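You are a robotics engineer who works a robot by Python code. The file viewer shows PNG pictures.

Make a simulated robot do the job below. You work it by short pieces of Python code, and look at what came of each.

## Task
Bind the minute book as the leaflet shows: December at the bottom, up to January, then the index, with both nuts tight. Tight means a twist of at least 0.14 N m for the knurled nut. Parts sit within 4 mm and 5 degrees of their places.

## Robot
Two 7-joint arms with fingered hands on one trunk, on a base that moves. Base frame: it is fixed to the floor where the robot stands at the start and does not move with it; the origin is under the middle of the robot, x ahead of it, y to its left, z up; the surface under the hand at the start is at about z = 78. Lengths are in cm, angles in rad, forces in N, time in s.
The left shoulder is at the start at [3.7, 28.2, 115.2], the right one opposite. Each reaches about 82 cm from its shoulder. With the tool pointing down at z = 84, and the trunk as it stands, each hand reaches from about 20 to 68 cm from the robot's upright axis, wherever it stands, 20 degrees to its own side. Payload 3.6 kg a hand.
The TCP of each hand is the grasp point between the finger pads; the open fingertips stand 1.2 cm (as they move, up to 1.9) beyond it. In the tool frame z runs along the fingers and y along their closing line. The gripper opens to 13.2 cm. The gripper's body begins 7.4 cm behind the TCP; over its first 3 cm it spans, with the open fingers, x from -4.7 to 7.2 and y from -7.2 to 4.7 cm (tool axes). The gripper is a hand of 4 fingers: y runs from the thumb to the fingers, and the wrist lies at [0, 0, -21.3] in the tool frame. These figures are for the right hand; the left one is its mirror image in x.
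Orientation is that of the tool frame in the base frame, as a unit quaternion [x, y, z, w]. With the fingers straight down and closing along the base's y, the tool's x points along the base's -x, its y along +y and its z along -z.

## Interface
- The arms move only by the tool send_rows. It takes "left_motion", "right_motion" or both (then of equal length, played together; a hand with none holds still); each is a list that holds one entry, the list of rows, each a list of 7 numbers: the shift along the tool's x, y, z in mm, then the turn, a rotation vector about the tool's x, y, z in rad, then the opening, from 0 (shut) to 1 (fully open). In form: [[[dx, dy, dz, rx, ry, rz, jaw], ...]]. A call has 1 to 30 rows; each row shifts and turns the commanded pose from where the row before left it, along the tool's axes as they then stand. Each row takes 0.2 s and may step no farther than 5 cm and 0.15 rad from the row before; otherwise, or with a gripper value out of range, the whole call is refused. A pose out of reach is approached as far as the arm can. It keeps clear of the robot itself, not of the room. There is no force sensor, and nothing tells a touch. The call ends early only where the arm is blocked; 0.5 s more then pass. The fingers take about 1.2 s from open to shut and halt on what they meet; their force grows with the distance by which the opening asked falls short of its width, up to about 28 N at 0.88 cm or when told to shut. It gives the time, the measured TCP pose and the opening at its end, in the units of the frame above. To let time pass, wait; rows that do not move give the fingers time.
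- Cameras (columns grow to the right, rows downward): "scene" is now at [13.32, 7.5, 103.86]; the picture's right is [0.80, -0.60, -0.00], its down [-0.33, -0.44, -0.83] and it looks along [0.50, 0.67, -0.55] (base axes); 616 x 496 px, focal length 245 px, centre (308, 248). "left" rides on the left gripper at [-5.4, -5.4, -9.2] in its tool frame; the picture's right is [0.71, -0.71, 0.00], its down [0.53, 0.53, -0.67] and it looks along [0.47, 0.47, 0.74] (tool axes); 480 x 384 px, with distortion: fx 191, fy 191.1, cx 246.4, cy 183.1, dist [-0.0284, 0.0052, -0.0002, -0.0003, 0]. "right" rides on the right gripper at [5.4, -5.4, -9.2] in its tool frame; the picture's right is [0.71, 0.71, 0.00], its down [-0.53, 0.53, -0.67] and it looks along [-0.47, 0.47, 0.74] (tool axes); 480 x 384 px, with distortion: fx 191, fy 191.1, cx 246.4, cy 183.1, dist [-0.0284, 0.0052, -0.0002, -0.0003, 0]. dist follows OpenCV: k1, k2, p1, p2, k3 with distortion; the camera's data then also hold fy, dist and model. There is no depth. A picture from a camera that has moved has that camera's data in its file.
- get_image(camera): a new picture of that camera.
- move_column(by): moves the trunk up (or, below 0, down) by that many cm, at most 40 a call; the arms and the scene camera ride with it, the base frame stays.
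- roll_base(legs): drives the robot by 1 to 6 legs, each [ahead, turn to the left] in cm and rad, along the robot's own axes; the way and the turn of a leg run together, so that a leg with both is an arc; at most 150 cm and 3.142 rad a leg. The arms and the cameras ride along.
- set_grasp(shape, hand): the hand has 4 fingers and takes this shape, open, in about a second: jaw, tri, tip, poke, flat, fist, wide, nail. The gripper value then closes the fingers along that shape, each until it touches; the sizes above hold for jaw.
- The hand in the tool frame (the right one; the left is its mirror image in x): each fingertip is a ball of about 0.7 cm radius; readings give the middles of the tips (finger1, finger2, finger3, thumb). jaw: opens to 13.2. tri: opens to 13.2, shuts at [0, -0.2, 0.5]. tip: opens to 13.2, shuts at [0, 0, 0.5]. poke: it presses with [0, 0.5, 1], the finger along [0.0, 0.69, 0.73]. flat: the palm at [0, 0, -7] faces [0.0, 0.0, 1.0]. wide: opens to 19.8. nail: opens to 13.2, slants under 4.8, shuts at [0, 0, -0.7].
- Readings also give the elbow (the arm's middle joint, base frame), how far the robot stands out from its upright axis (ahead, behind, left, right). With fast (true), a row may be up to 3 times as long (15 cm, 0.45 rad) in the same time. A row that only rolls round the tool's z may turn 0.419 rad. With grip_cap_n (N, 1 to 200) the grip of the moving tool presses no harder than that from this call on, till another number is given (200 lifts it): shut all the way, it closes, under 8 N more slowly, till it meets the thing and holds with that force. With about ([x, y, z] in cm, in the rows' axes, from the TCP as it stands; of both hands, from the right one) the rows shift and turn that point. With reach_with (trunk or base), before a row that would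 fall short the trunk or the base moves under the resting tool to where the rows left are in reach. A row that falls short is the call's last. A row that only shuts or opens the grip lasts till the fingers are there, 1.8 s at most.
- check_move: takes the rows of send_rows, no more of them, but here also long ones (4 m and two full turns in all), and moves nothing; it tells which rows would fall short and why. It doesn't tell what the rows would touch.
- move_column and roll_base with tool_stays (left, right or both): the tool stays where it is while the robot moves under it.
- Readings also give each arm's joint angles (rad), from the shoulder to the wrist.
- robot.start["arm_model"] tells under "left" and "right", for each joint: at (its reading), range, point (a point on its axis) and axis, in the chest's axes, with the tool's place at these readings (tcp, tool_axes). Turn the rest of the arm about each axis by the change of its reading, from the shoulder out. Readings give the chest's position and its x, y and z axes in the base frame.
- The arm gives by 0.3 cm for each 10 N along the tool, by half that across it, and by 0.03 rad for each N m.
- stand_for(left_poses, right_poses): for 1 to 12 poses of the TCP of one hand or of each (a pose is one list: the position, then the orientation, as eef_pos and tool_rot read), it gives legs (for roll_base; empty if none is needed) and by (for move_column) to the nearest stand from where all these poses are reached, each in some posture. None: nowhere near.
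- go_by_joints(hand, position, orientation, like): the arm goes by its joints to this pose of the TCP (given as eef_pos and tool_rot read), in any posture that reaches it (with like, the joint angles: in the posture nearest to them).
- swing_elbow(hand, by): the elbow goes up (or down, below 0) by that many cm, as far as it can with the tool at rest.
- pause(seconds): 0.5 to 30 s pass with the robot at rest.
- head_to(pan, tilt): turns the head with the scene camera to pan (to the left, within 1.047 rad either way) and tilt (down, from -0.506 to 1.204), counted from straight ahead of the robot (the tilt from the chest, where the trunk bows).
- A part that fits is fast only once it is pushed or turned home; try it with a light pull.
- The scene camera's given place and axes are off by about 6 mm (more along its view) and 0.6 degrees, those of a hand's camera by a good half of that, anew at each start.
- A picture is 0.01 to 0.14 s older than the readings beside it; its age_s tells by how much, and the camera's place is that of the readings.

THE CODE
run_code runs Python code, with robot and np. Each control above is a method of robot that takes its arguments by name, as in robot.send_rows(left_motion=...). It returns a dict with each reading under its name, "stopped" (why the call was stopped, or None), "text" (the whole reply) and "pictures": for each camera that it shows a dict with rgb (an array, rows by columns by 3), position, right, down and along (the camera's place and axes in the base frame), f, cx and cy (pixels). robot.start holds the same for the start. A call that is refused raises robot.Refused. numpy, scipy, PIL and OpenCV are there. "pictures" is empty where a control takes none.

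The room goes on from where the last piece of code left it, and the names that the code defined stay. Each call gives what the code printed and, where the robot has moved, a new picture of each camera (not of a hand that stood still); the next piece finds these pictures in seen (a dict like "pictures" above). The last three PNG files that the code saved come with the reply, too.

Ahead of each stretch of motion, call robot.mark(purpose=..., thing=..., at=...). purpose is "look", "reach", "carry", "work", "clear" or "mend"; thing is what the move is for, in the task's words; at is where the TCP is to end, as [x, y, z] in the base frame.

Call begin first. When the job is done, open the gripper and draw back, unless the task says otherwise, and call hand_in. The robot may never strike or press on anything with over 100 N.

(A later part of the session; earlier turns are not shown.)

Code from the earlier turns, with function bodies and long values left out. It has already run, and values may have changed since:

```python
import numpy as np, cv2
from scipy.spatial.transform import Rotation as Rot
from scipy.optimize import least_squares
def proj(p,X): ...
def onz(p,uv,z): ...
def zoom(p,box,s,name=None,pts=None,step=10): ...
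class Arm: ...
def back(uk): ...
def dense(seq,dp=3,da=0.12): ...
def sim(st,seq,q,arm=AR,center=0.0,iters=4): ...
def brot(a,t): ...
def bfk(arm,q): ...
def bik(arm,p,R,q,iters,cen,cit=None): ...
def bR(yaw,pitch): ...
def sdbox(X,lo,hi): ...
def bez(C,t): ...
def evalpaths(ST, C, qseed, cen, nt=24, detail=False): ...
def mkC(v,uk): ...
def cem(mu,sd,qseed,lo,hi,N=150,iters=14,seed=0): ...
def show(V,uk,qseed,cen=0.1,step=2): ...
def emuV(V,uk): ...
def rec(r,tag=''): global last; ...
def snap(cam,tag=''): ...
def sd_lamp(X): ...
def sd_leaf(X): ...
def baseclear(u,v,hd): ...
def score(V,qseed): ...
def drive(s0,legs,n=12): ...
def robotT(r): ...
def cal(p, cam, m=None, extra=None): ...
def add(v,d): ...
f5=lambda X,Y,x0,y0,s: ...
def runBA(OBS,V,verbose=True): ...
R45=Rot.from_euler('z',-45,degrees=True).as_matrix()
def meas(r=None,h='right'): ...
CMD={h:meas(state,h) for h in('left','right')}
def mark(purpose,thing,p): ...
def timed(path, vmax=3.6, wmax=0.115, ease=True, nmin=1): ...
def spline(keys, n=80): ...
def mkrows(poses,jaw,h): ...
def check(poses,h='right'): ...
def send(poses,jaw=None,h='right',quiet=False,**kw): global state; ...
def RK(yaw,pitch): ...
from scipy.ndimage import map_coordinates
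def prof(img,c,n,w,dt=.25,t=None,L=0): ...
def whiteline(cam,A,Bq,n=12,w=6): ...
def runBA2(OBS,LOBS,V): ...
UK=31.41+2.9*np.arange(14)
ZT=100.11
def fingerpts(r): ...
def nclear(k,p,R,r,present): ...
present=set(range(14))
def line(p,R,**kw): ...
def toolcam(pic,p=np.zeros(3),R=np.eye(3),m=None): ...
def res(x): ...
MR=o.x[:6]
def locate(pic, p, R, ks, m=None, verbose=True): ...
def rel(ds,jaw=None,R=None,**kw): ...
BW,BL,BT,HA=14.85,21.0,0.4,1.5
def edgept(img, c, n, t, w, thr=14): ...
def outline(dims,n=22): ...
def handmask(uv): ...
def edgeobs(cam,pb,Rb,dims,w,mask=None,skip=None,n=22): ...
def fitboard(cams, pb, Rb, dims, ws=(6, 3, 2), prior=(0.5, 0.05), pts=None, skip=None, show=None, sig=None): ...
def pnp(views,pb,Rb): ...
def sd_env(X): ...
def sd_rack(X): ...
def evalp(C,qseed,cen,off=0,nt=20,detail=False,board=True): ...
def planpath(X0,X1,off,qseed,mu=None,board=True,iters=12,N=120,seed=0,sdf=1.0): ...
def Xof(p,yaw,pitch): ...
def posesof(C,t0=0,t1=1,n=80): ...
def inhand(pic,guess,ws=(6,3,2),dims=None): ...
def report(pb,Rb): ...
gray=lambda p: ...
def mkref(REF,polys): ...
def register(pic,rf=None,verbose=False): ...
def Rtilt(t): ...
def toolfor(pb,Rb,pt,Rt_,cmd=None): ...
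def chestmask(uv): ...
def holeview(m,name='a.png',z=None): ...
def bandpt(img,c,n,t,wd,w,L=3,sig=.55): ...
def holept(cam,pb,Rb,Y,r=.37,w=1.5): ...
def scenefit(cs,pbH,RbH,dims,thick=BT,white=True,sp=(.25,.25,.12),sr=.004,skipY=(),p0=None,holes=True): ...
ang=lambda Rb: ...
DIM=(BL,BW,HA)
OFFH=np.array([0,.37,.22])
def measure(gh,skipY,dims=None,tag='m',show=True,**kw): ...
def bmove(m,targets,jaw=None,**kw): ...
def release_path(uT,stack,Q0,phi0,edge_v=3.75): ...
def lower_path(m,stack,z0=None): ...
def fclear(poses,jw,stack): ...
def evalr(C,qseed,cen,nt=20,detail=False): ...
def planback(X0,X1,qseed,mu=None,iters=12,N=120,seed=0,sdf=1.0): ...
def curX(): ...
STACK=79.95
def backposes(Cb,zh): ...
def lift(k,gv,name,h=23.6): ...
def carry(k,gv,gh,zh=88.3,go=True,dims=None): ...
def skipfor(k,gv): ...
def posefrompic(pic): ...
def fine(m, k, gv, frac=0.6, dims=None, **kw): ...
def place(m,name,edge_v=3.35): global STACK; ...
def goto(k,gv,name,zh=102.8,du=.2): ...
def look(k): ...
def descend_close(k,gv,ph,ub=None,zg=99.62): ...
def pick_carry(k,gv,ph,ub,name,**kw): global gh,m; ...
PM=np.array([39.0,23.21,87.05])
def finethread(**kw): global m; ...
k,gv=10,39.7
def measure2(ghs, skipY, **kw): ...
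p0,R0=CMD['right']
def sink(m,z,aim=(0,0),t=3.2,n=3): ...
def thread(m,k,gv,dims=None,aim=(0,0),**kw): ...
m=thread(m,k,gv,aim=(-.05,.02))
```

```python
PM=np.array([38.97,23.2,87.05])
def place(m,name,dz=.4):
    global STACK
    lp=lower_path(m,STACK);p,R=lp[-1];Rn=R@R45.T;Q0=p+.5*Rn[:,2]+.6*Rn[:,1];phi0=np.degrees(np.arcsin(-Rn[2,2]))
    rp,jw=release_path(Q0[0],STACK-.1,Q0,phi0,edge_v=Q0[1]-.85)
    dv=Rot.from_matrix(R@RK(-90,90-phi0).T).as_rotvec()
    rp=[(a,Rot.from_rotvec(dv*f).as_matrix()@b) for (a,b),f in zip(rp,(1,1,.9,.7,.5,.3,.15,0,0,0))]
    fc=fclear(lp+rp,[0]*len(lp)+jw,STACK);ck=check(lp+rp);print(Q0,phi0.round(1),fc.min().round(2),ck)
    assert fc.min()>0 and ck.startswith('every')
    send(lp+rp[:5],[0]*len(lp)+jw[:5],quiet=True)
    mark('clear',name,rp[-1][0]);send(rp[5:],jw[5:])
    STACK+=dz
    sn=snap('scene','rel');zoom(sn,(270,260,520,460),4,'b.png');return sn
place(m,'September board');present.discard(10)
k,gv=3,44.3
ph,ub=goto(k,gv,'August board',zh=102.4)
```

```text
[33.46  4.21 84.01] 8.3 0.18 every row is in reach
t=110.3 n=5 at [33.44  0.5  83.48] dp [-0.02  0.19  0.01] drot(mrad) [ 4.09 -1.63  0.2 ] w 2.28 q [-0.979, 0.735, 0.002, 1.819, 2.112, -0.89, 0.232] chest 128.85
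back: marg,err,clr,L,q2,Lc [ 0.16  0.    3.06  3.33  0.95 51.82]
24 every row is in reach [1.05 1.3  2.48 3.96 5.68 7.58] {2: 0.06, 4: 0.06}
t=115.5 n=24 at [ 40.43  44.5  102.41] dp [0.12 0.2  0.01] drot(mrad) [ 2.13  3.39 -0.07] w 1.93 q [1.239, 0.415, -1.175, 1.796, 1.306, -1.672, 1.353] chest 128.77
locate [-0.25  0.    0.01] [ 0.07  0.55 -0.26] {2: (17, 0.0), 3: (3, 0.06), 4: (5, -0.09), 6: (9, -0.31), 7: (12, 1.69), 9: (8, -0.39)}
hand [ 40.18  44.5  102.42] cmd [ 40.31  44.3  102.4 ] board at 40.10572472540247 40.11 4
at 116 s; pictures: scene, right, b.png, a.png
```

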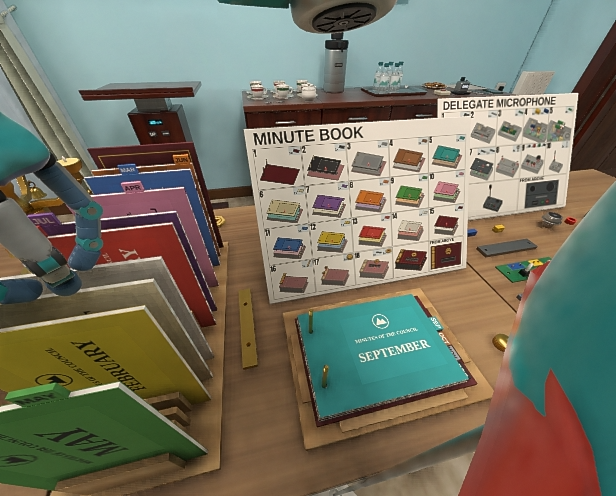

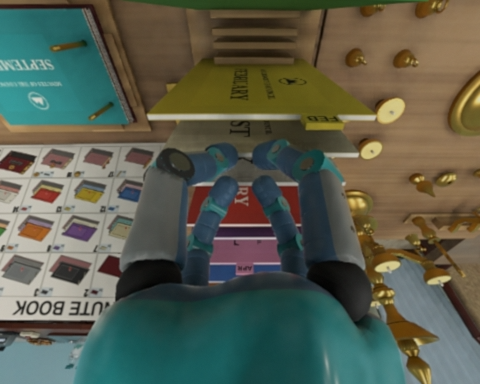

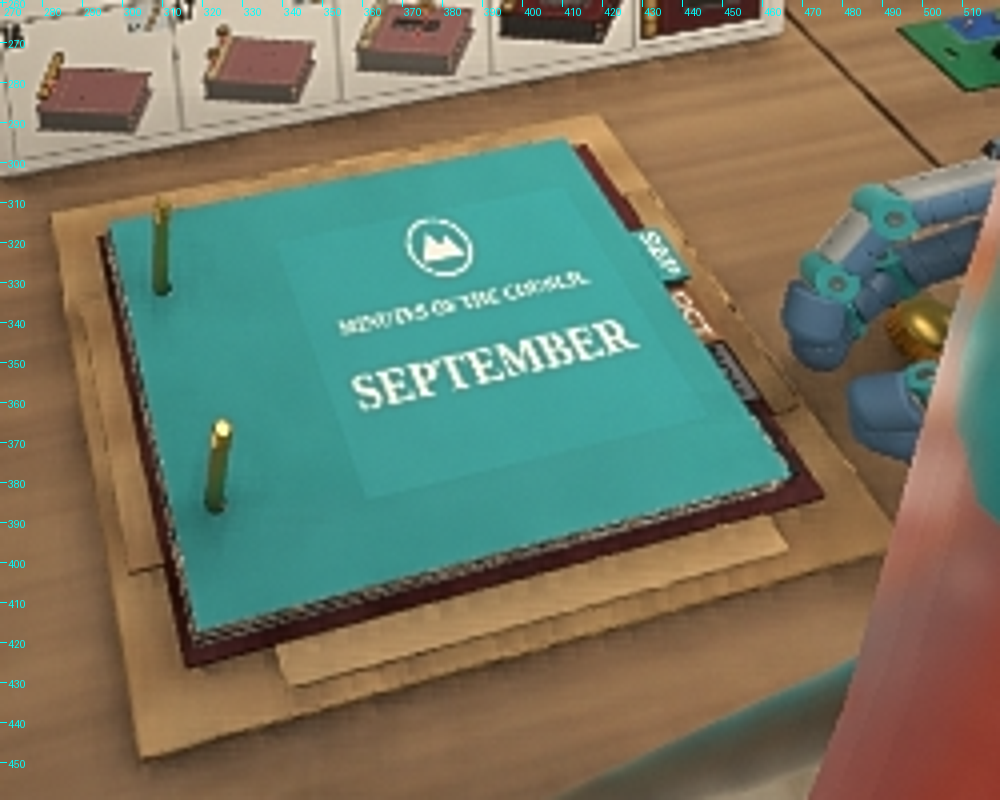

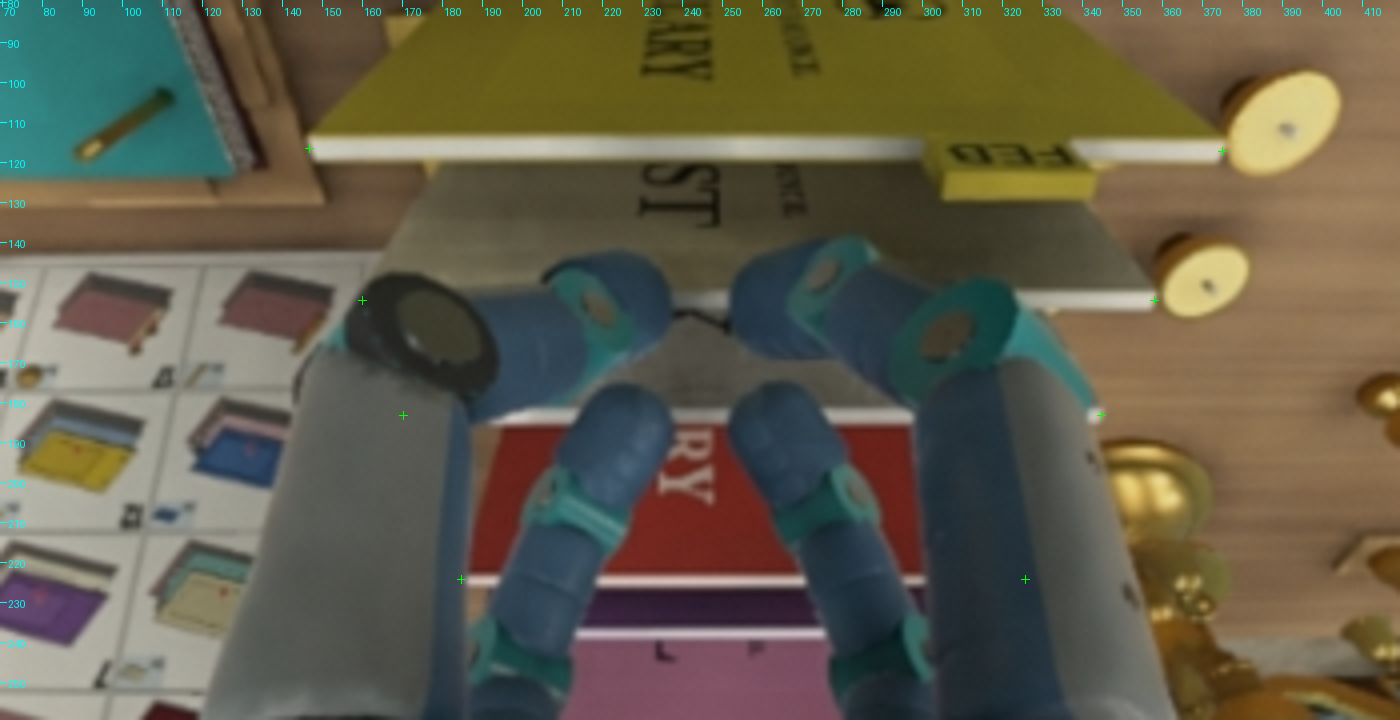

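```python
carry.__defaults__=(88.6,True,None)
def approach(**kw):
    global m
    res_=meas()[0]-CMD['right'][0]-np.array([-.04,.16,-.02])
    sink(m,87.6+res_[2]*.6,aim=res_[:2]*.5,n=4)
    m=measure(m['gh'],skipfor(k,gv),**kw);e=m['pb'][:2]-PM[:2];print(' err',e,ang(m['Rb'])[2].round(2),'z',m['pb'][2].round(2));holeview(m,'b.png');return e
pick_carry(k,gv,ph,ub,'August board')
e=approach()
```

```text
t=118.7 n=6 at [40.15 44.34 99.58] dp [-0.13  0.17 -0.03] drot(mrad) [5.52 1.26 1.88] w 0.61 q [1.197, 0.403, -1.215, 1.78, 1.25, -1.632, 1.342] chest 128.77
[[0.81, 0.03, 0.55], [-0.02, 0.82, 0.37], [-0.79, 0.09, 0.5], [-0.01, -0.73, 0.46]]
t=120.8 n=9 at [ 40.06  44.2  123.38] dp [-0.22  0.03  0.17] drot(mrad) [4.89 4.01 1.88] w 0.61 q [1.747, 0.565, -1.094, 1.737, 1.847, -1.74, 1.37] chest 128.72
holes in hand [ 0.42 -0.78 18.99] edge [ 1.25 -0.13 -0.48] tilt deg [ 1.86 -2.46  1.36]
[[(18, -0.01), (5, -0.02), (18, -0.03), (22, -0.01)]] [[0.7, -0.02, 0.48], [-0.02, 0.82, 0.37], [-0.7, 0.0, 0.36], [-0.01, -0.73, 0.46]]
marg,err,clr,L,q2,Lc [ 0.24  0.    2.86  5.12  1.09 82.73]
26 every row is in reach min clear 2.9
t=127.3 n=26 at [37.7   3.97 89.22] dp [-0.08  0.23  0.  ] drot(mrad) [-3.21 -0.36  5.11] w 0.61 q [-0.799, 0.646, 0.019, 1.606, 2.499, -1.276, 0.023] chest 128.86
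holes in hand [ 0.58 -0.4  19.02] edge [ 1.26 -0.12 -0.46] tilt deg [ 0.79 -2.04  2.04]
 hand  [38.98 22.94 88.32] [-3.19  0.62 -0.14] [[(22, -0.05), (5, -0.05), (21, 0.03), (22, 0.07)]]
 scene [38.97 23.27 88.5 ] [-3.25  0.58 -0.3 ] off [-0.01  0.32  0.18] [(14, -0.08), (5, 0.05), (14, -0.03), (14, 0.01), [-0.63, 0.11], [-0.26, -0.03]]
t=128.6 n=4 at [37.68  3.87 88.09] dp [-0.18  0.17 -0.22] drot(mrad) [ 1.66 -1.11  0.25] w 0.61 q [-0.775, 0.632, 0.01, 1.56, 2.492, -1.295, -0.002] chest 128.86
holes in hand [ 0.59 -0.41 19.02] edge [ 1.26 -0.12 -0.46] tilt deg [ 0.82 -1.96  2.04]
 hand  [38.98 22.85 87.32] [-2.83 -0.   -0.19] [[(22, -0.07), (5, -0.05), (20, 0.03), (22, 0.08)]]
 scene [39.06 23.24 87.63] [-2.97  0.03 -0.3 ] off [0.08 0.39 0.31] [(14, -0.04), (5, -0.04), (13, -0.12), (14, -0.01), [0.04, 0.38], [-0.17, -0.04]]
 err [0.09 0.04] -0.3 z 87.63
at 129 s; pictures: scene, right, a.png, b.png
```

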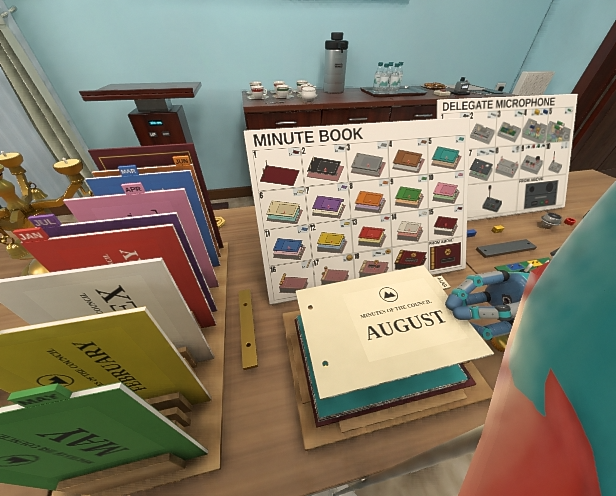

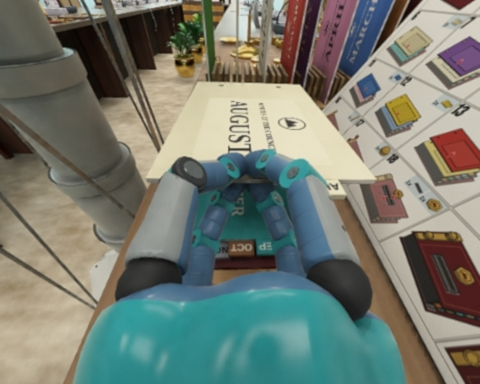

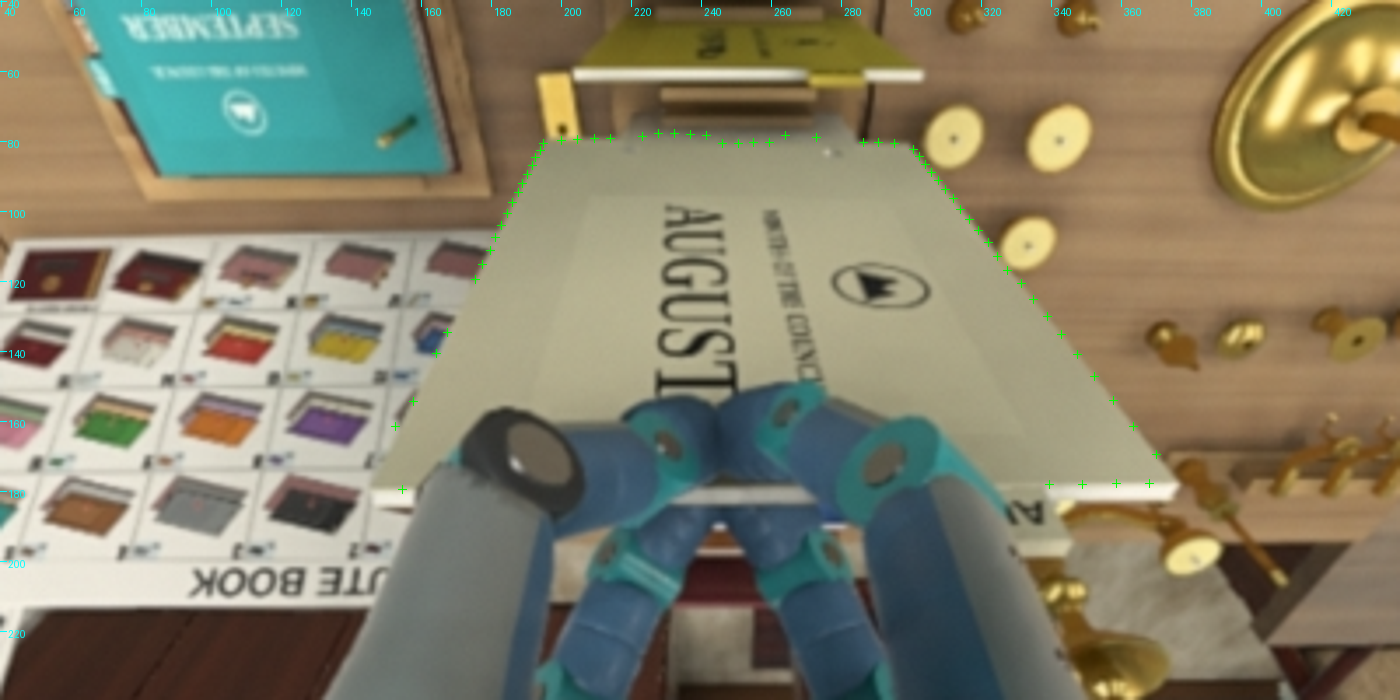

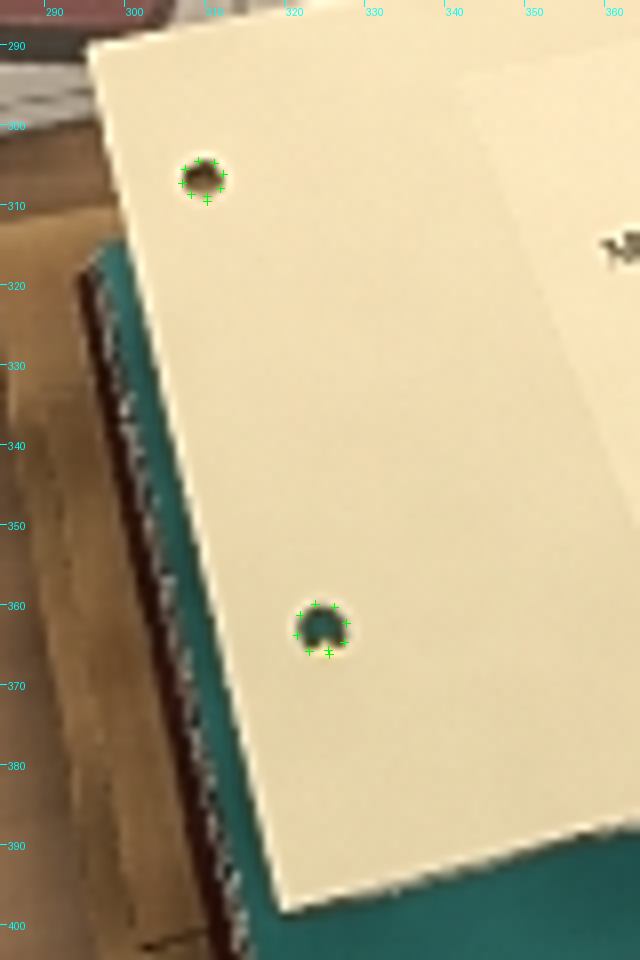

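```python
m=thread(m,k,gv)
holeview(m,'c.png')
if m['pb'][2]<86.1 and abs(ang(m['Rb'])[0]+4.5)<1.2:
    place(m,'August board');present.discard(3)
    k,gv=7,45.58
    ph,ub=goto(k,gv,'July board',zh=102.4,du=.08)
```

```text
t=130.1 n=5 at [37.8   3.92 86.85] dp [-0.06  0.23 -0.05] drot(mrad) [-0.31  5.75  2.15] w 0.62 q [-0.752, 0.632, -0.003, 1.525, 2.47, -1.29, -0.003] chest 128.86
holes in hand [ 0.58 -0.41 19.01] edge [ 1.28 -0.12 -0.47] tilt deg [ 0.81 -2.08  2.14]
 hand  [38.94 22.86 85.53] [-4.49  0.46  0.34] [[(22, -0.05), (5, -0.08), (21, 0.04), (22, 0.03)]]
 scene [38.96 23.22 85.8 ] [-4.56  0.51  0.31] off [0.01 0.36 0.26] [(14, -0.01), (5, -0.0), (14, 0.02), (14, 0.07)]
[37.82  4.15 84.34] 7.7 0.17 every row is in reach
t=134.0 n=5 at [37.79  0.46 83.72] dp [-0.03  0.22 -0.15] drot(mrad) [3.31 1.8  2.06] w 2.36 q [-0.894, 0.85, -0.033, 1.775, 2.213, -0.859, 0.255] chest 128.83
back: marg,err,clr,L,q2,Lc [ 0.24  0.    3.03  3.23  1.06 54.34]
23 every row is in reach [1.14 1.48 2.87 4.52 6.3  8.14] {6: 0.06}
t=139.1 n=23 at [ 51.67  45.76 102.48] dp [-0.12  0.18  0.08] drot(mrad) [-1.69  1.06  4.27] w 1.99 q [1.223, 0.464, -1.075, 1.478, 1.283, -1.67, 0.963] chest 128.7
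locate [-0.09  0.   -0.02] [-0.33 16.85  1.  ] {9: (7, 0.67), 11: (6, -1.12), 6: (18, -0.08), 7: (1, 0.64)}
hand [ 51.58  45.76 102.46] cmd [ 51.79  45.58 102.4 ] board at 51.64296136216801 51.71 1
at 139 s; pictures: scene, right, c.png, b.png, a.png
```

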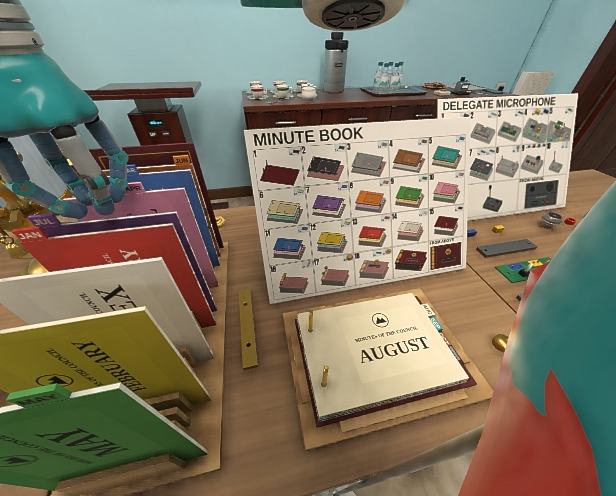

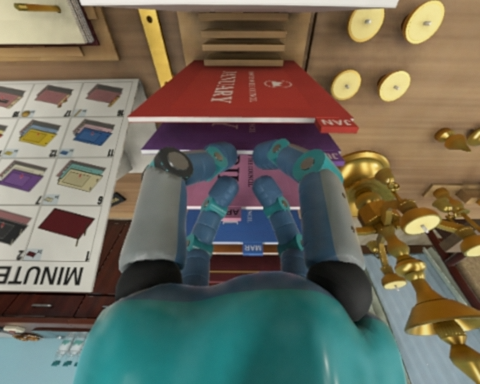

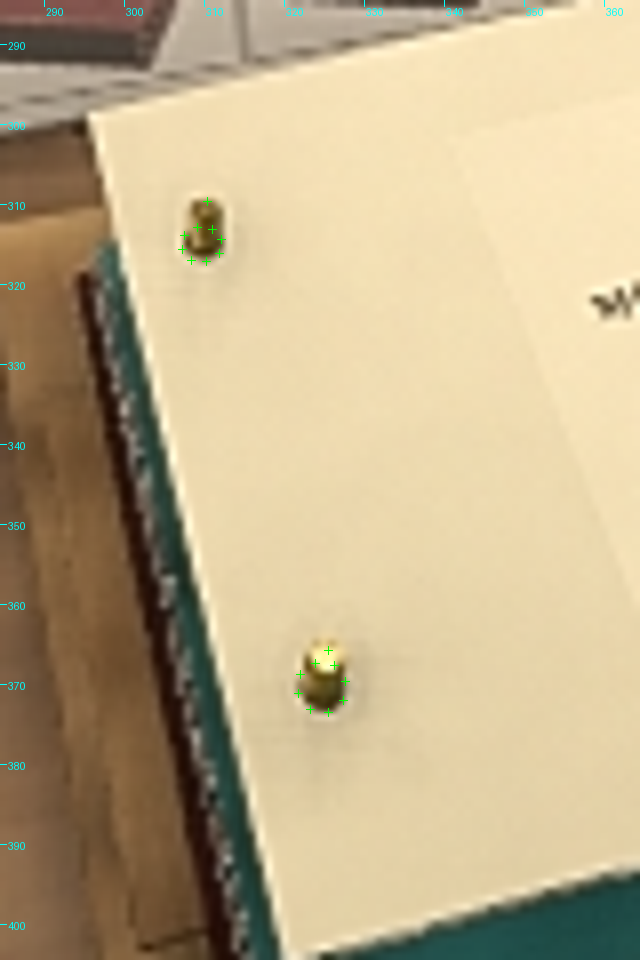

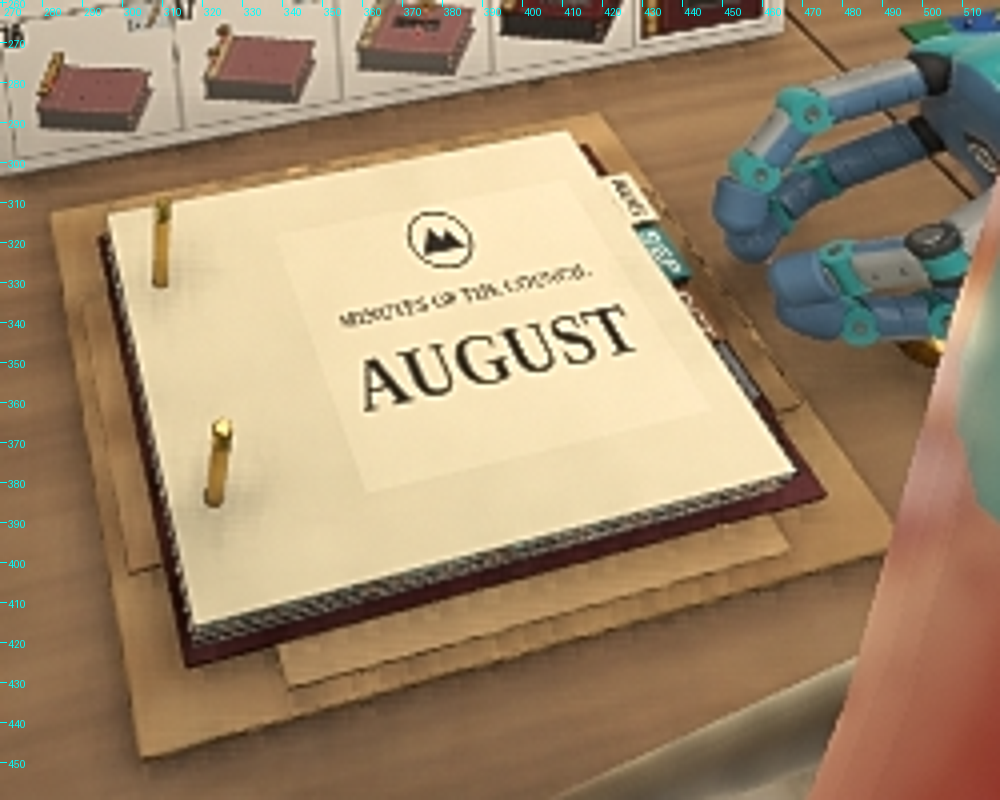

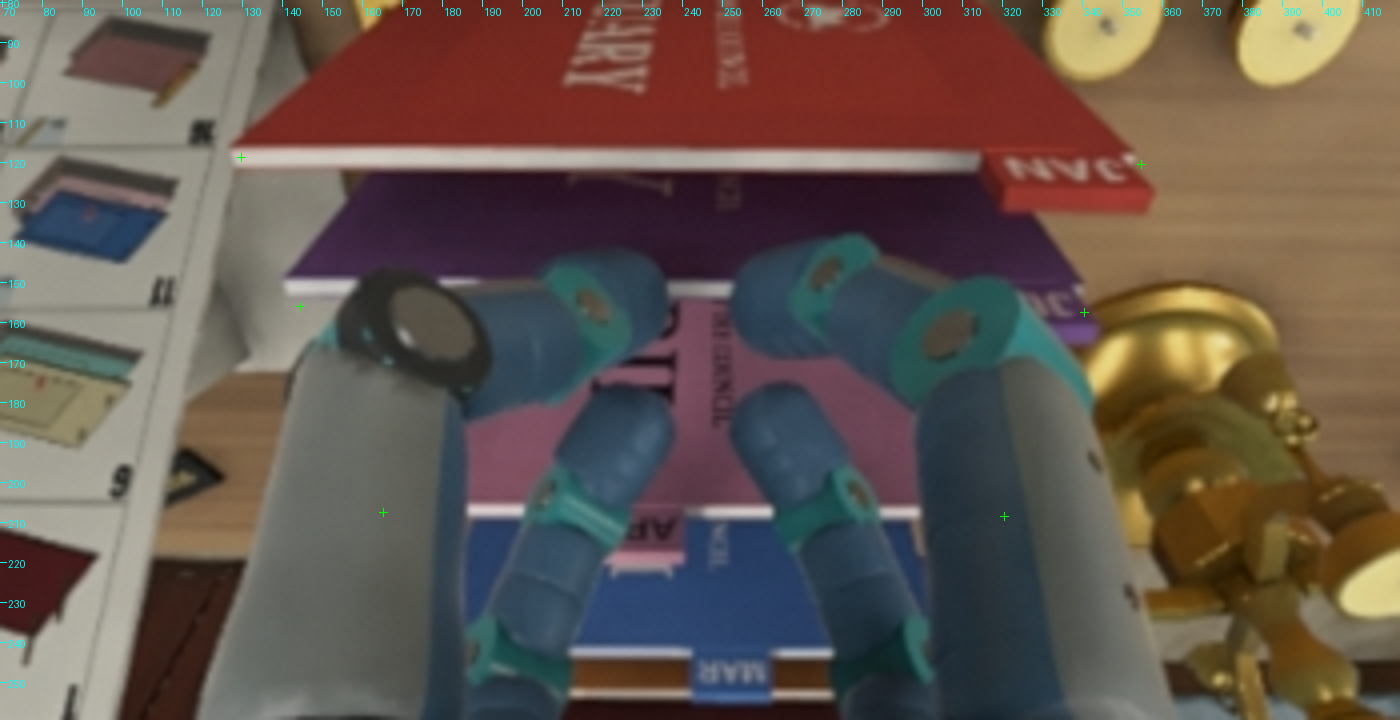

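```python
def look(k):
    pic=snap('right','hov');p,R=meas();p2,R2=posefrompic(pic)
    pr=CMD['right'][0]+np.array([-.1,.12,.03]);ph=(p+p2+pr)/3+[-.13,0,-.03]
    Rh=Rot.from_matrix([R,R2,CMD['right'][1]]).mean().as_matrix();c=toolcam(pic,ph,Rh,MR);us={}
    for j in sorted(present-{13}):
        if abs(j-k)>3:continue
        a=[]
        for d in(-.4,-.2,0,.2,.4):a+=[onz(c,o[1],ZT)[0] for o in whiteline(c,np.array([UK[j]+d,38.6,ZT]),np.array([UK[j]+d,52.6,ZT]),n=40,w=8) if 2<o[3]<7.5]
        if a:us[j]=(round(float(np.median(a)-UK[j]),2),len(a))
    print('hand',ph,'cmd',CMD['right'][0],'board',UK[k],'leans',us)
    zoom(pic,(70,80,420,260),4,'a.png',pts=proj(c,[[UK[j]+us[j][0],v,ZT] for j in us for v in(38.17,53)]));return ph,(UK[k]+us[k][0] if k in us else None)
ph,ub=look(k)
```

```text
hand [ 51.55  45.77 102.42] cmd [ 51.79  45.58 102.4 ] board 51.71 leans {6: (-0.03, 93), 7: (-0.47, 4), 9: (-0.03, 49)}
at 139 s; pictures: a.png
```

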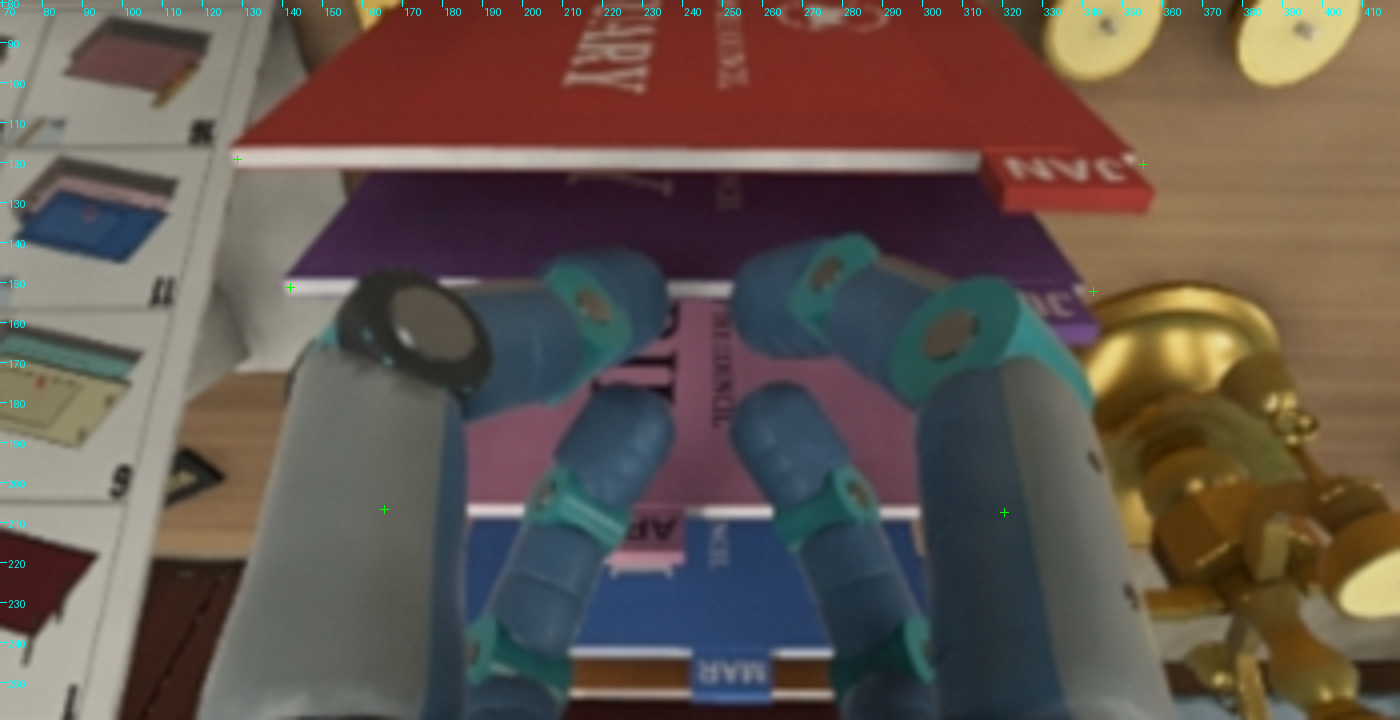

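```python
pick_carry(k,gv,ph,51.48,'July board')
e=approach()
```

```text
t=142.3 n=6 at [51.71 45.67 99.72] dp [-0.    0.21  0.11] drot(mrad) [-1.07 -1.69  3.83] w 0.69 q [1.18, 0.454, -1.101, 1.466, 1.239, -1.627, 0.953] chest 128.7
[[0.74, -0.04, 0.45], [-0.03, 0.8, 0.48], [-0.83, -0.05, 0.37], [-0.07, -0.8, 0.37]]
t=144.6 n=9 at [ 51.43  45.64 123.37] dp [-0.29  0.18  0.16] drot(mrad) [-1.69  1.06  4.27] w 0.69 q [1.7, 0.613, -1.124, 1.424, 1.754, -1.791, 0.988] chest 128.75
holes in hand [-0.54 -0.84 18.7 ] edge [ 0.06 -0.16 -0.78] tilt deg [ 1.94 -1.82  2.97]
[[(22, -0.03), (5, -0.02), (22, 0.0), (21, -0.01)]] [[0.74, -0.04, 0.45], [-0.03, 0.8, 0.48], [-0.83, -0.05, 0.37], [0.01, -0.68, 0.29]]
marg,err,clr,L,q2,Lc [ 0.22  0.    2.83  5.1   1.14 86.78]
27 every row is in reach min clear 2.8
t=151.2 n=27 at [39.07  4.34 89.26] dp [0.09 0.35 0.07] drot(mrad) [3.14 2.3  7.74] w 0.67 q [-0.764, 0.644, 0.04, 1.6, 2.48, -1.288, 0.045] chest 128.78
holes in hand [-0.49 -0.42 18.98] edge [-0.12 -0.19 -0.52] tilt deg [ 0.65 -1.1   1.62]
 hand  [39.   23.31 88.44] [-3.05 -1.27 -0.21] [[(22, -0.02), (3, -0.03), (22, 0.05), (22, 0.02)]]
 scene [38.9  24.01 89.02] [-3.28  0.23 -0.51] off [-0.11  0.7   0.58] [(10, -0.39), (5, -0.09), (14, -0.01), (14, 0.08), [-1.72, 0.31], [-1.93, 0.44]]
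t=152.5 n=4 at [39.32  3.39 87.76] dp [ 0.02  0.11 -0.04] drot(mrad) [ 0.99 -1.51 -2.28] w 0.67 q [-0.731, 0.634, 0.035, 1.515, 2.475, -1.332, 0.009] chest 128.78
holes in hand [-0.49 -0.71 18.98] edge [-0.15 -0.17 -0.51] tilt deg [ 1.55 -1.03  1.64]
 hand  [39.27 22.38 87.21] [-2.2  -1.69 -0.33] [[(22, -0.01), (4, -0.03), (22, 0.02), (22, 0.06)]]
 scene [39.21 22.72 87.44] [-2.27 -1.31 -0.36] off [-0.06  0.33  0.23] [(14, -0.07), (5, -0.07), (14, 0.03), (13, 0.09), [-0.09, -0.03], [0.01, 0.27]]
 err [ 0.24 -0.48] -0.36 z 87.44
at 152 s; pictures: scene, right, a.png, b.png
```

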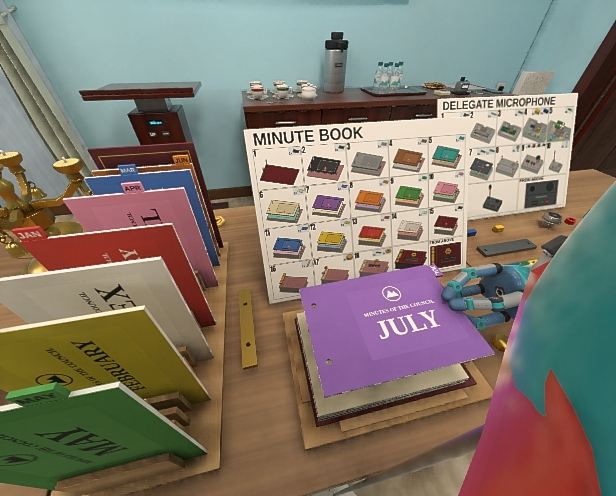

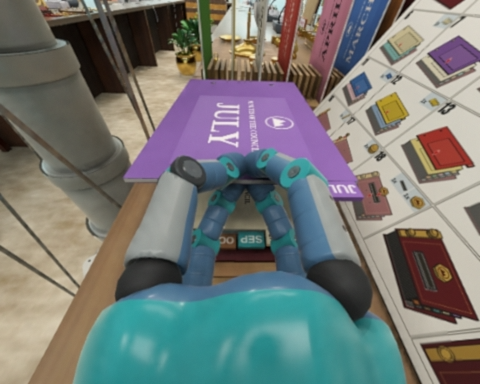

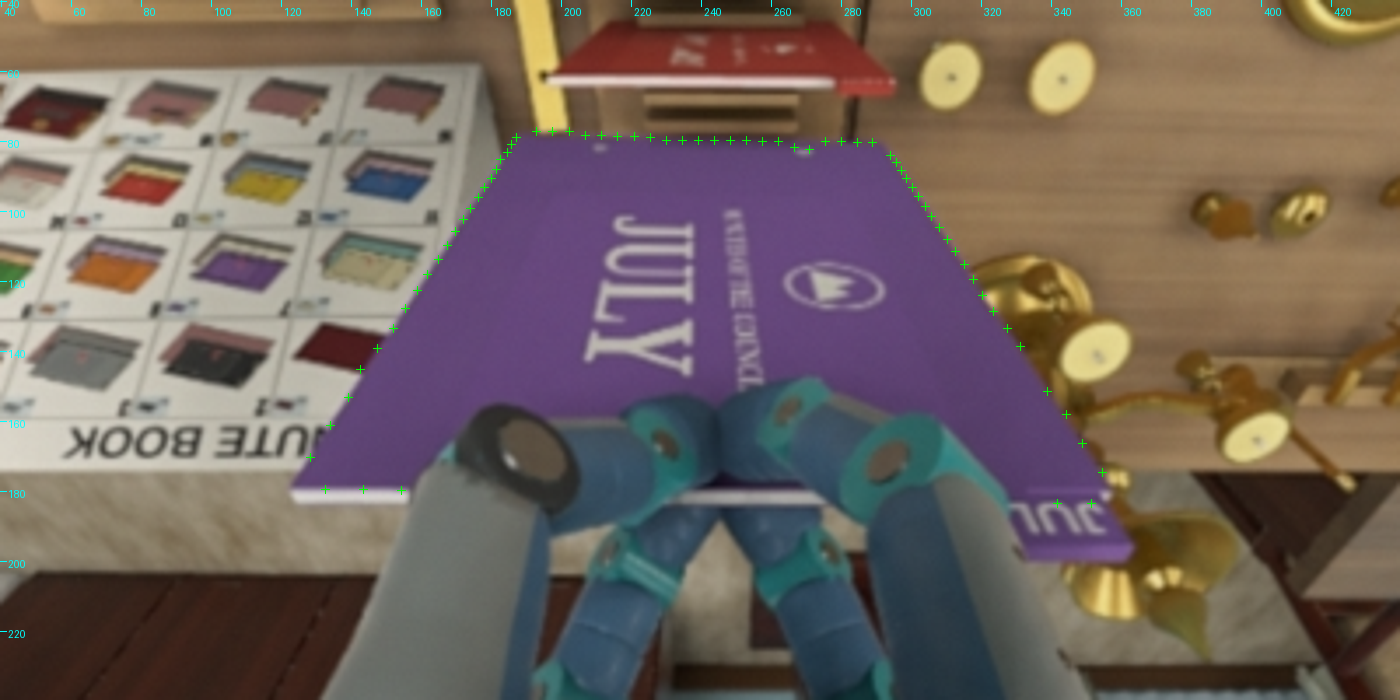

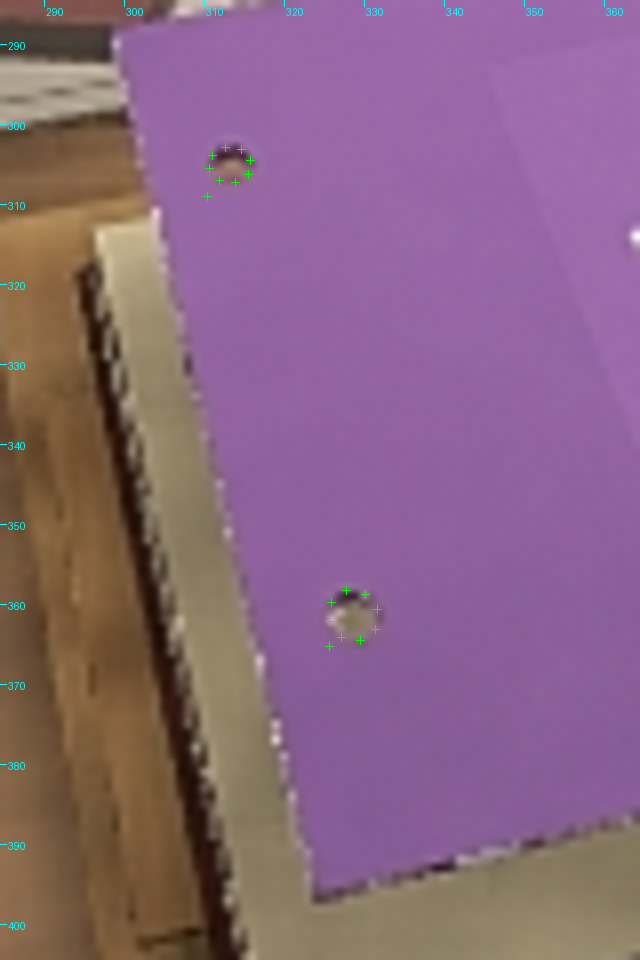

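```python
def holept(cam,pb,Rb,Y,r=.37,w=1.5,st=.15):
    img=cam['rgb'].astype(float);th=np.linspace(0,2*np.pi,25)[:-1];cc=np.c_[np.cos(th),np.sin(th),0*th];c0=proj(cam,pb+Rb@[0,Y,0])
    ring=lambda rr:proj(cam,pb+(cc*rr+[0,Y,0])@Rb.T)
    smp=lambda q:np.stack([map_coordinates(img[...,j],[q[...,1],q[...,0]],order=1) for j in range(3)],-1)
    A=np.median(smp(proj(cam,pb+(cc*.6+[1.6,Y,0])@Rb.T)),0) if w>2 else np.median(np.vstack([smp(ring(.8)),smp(ring(.95))]),0)
    qi=np.vstack([ring(r*.85),ring(r*.7)]);qo=np.vstack([ring(r*1.25),ring(r*1.45)])
    g=np.arange(-w,w+.01,st);D=np.stack(np.meshgrid(g,g),-1).reshape(-1,2)
    f=lambda q:np.minimum(np.linalg.norm(smp(q[None]+D[:,None])-A,axis=-1),45).mean(1)
    s=f(qi)-f(qo);i=s.argmax();return c0+D[i],s[i]
def measure(gh,skipY,dims=None,tag='m',show=True,**kw):
    dims=dims or DIM
    pic=snap('right',tag);scn=snap('scene',tag);pbh,Rbh,info,obs=inhand(pic,gh,ws=(6,4,2),dims=dims)
    p,R=meas();pb,Rb=p+R@pbh,R@Rbh;cs=register(scn);p0=pb+OFFH
    if kw.get('holes',True):
        hs=[holept(cs,p0,Rb,Y,w=4.5,st=.3) for Y in(-4,4)];ds=[onz(cs,q,(p0+Rb@[0,Y,0])[2])-(p0+Rb@[0,Y,0]) for (q,s),Y in zip(hs,(-4,4)) if s>8]
        if len(ds)==2 and np.linalg.norm(ds[0]-ds[1])<.3:p0=p0+np.mean(ds,0);kw['ws']=(1.5,1.2)
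    pb2,Rb2,info2=scenefit(cs,pb+OFFH,Rb,dims,skipY=skipY,p0=p0,**kw)
    ok=abs(pb2[2]-pb[2]-.18)<.22 and all(np.abs(a).max()<.9 for a in info2[4:])
    if show:
        report(pbh,Rbh);print(' hand ',pb,ang(Rb),info)
        print(' scene',pb2,ang(Rb2),'off',pb2-pb,info2,'OK' if ok else 'DOUBT')
    return dict(gh=(pbh,Rbh),pb=pb2,Rb=Rb2,pbH=pb,RbH=Rb,cs=cs,pic=pic,obsH=obs,info=info2,ok=ok)
import inspect
def scenefit(cs,pbH,RbH,dims,thick=BT,white=True,sp=(.25,.25,.1),sr=.004,skipY=(),p0=None,holes=True,ws=(2.5,1.3)):
    img=cs['rgb'].astype(float);pb,Rb=(pbH if p0 is None else p0),RbH
    for w in ws:
        ob=[]
        for X,t,N in outline(dims,14):
            if N[0]>0 and any(a<X[1]<b for a,b in skipY):continue
            c=proj(cs,pb+Rb@X)
            if c[0]>503:continue
            tt=proj(cs,pb+Rb@(X+.1*t))-c;tt/=np.linalg.norm(tt);nn=np.array([-tt[1],tt[0]])
            if nn@(proj(cs,pb+Rb@(X+.1*N))-c)<0:nn=-nn
            wd=max(0,nn@(proj(cs,pb+Rb@(X-[0,0,thick]))-c))
            if not white and wd>0:X=X-[0,0,thick];c=c+nn*wd;wd=0
            e=bandpt(img,c,nn,tt,wd,w)
            if e is not None:ob.append((X,c+nn*e,nn,N))
        X,uv,nn,NN=[np.array([a[i] for a in ob]) for i in range(4)]
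        hs=[(Y,)+holept(cs,pb,Rb,Y) for Y in(-4,4)] if w<2 and holes else []
        def f(x,parts=False):
            p=pbH+x[:3];R=Rot.from_rotvec(x[3:]).as_matrix()@RbH
            r=((proj(cs,p+X@R.T)-uv)*nn).sum(1);rh=[proj(cs,p+R@[0,Y,0])-q for Y,q,s in hs if s>8]
            if parts:return r,rh
            return np.concatenate([r/.35]+[a/.2 for a in rh]+[x[:3]/sp,x[3:]/np.array([sr,sr,.008])])
        x=least_squares(f,np.r_[pb-pbH,0,0,0],loss='soft_l1').x;pb=pbH+x[:3];Rb=Rot.from_rotvec(x[3:]).as_matrix()@RbH
    r,rh=f(x,True)
    return pb,Rb,[(int(k.sum()),float(np.median(r[k]).round(2)) if k.any() else None) for k in[(NN==N).all(1) for N in([-1,0,0],[1,0,0],[0,-1,0],[0,1,0])]]+[a.round(2).tolist() for a in rh]
m=measure(m['gh'],skipfor(k,gv))
# unloaded pose of the board for the present hand pose
Dn=Rot.from_euler('x',-.9,degrees=True).as_matrix();pf=meas()[0]+Dn@(m['pb']-meas()[0])
tp,tR=toolfor(pf,Dn@m['Rb'],np.r_[PM[:2],87.85],Rtilt(3.2));p0,R0=CMD['right'];print(tp-p0)
mark('mend','July board',tp)
send([(p0+[0,0,.45],R0),((p0+tp)/2+[0,0,.3],tR),(tp,tR)])
m=measure(m['gh'],skipfor(k,gv));holeview(m)
```

```text
holes in hand [-0.49 -0.71 18.98] edge [-0.15 -0.17 -0.51] tilt deg [ 1.55 -1.02  1.64]
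 hand  [39.27 22.38 87.21] [-2.2  -1.7  -0.33] [[(22, -0.02), (4, -0.03), (22, 0.04), (22, 0.04)]]
 scene [39.21 22.72 87.44] [-2.3  -1.3  -0.39] off [-0.05  0.33  0.23] [(14, -0.07), (5, -0.1), (14, 0.0), (13, 0.06), [-0.02, 0.03], [-0.02, 0.2]] OK
[-0.11  0.49  0.71]
t=153.6 n=3 at [39.08  3.97 88.61] dp [-0.09  0.2   0.1 ] drot(mrad) [-2.86 -0.9  -1.38] w 0.67 q [-0.744, 0.646, 0.033, 1.559, 2.475, -1.311, 0.049] chest 128.78
holes in hand [-0.48 -0.42 18.98] edge [-0.14 -0.18 -0.51] tilt deg [ 0.67 -1.01  1.54]
 hand  [38.92 22.95 87.7 ] [-3.29 -0.45  0.06] [[(22, -0.09), (3, -0.12), (22, 0.07), (22, 0.02)]]
 scene [38.99 23.24 87.91] [-3.28 -0.21  0.14] off [0.07 0.29 0.2 ] [(14, 0.01), (5, -0.05), (14, -0.01), (14, 0.1), [-0.01, -0.03], [0.13, 0.12]] OK
at 154 s; pictures: scene, right, a.png
```

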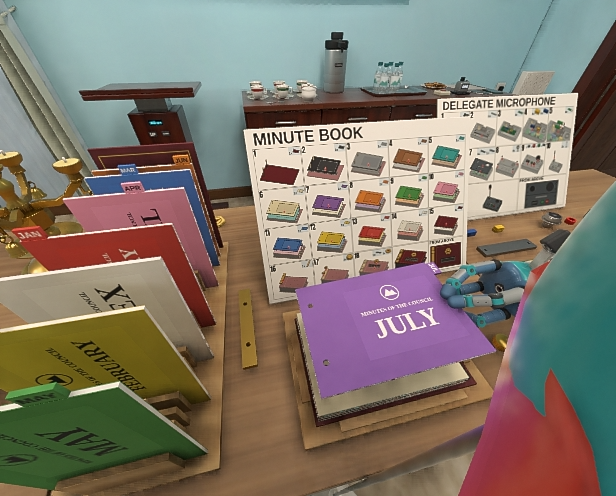

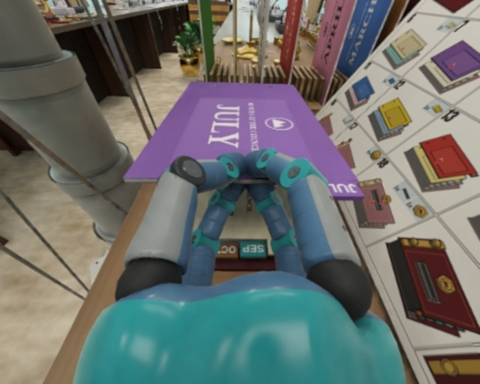

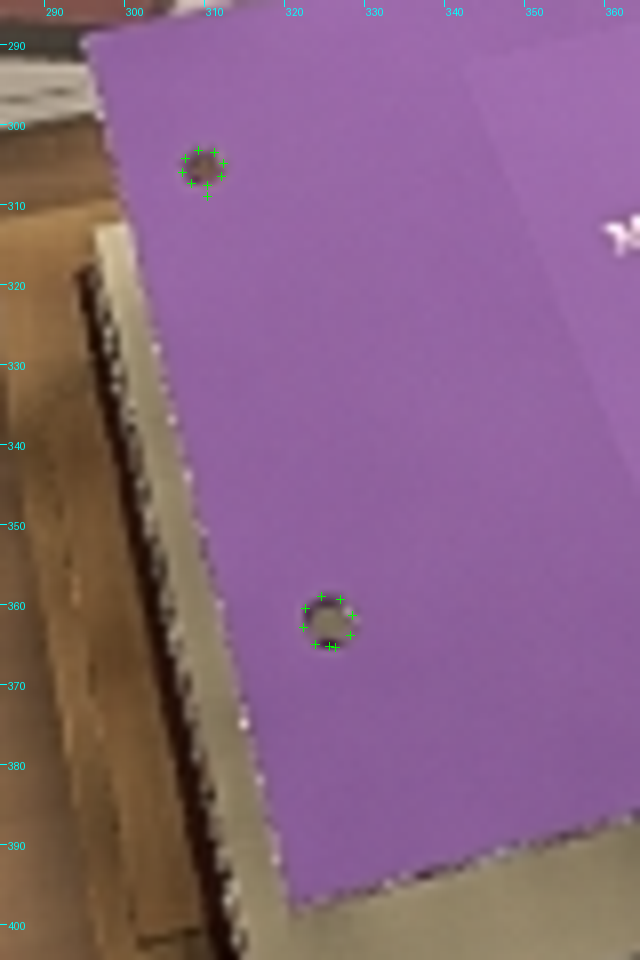

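```python
mark('carry','July board',[39,4,85.5])
m=thread(m,k,gv)
holeview(m,'c.png')
def threaded(m): return m['pb'][2]<86.1 and abs(ang(m['Rb'])[0]+4.5)<1.2
if threaded(m):
    sn=place(m,'July board');present.discard(7)
    cs=register(sn);zoom(cs,(60,130,240,270),8,'a.png',pts=proj(cs,[[UK[j],v,ZT] for j in(9,11,12) for v in(38.17,53)]+[[UK[13],v,102.45] for v in(37.7,53.45)]))
```

```text
t=155.5 n=6 at [39.18  3.92 86.89] dp [0.07 0.17 0.17] drot(mrad) [ 6.09 -2.66  5.15] w 0.68 q [-0.716, 0.63, 0.016, 1.501, 2.452, -1.318, 0.028] chest 128.78
holes in hand [-0.46 -0.99 18.97] edge [-0.14 -0.15 -0.51] tilt deg [ 2.46 -0.99  1.67]
 hand  [38.94 22.91 86.32] [-2.21 -0.23  0.29] [[(22, -0.03), (3, -0.01), (22, 0.01), (22, -0.01)]]
 scene [38.86 23.22 86.45] [-2.22  0.05  0.11] off [-0.08  0.31  0.13] [(14, -0.02), (5, -0.03), (14, 0.05), (12, 0.07)] OK
at 155 s; pictures: scene, right, a.png, b.png, c.png
```

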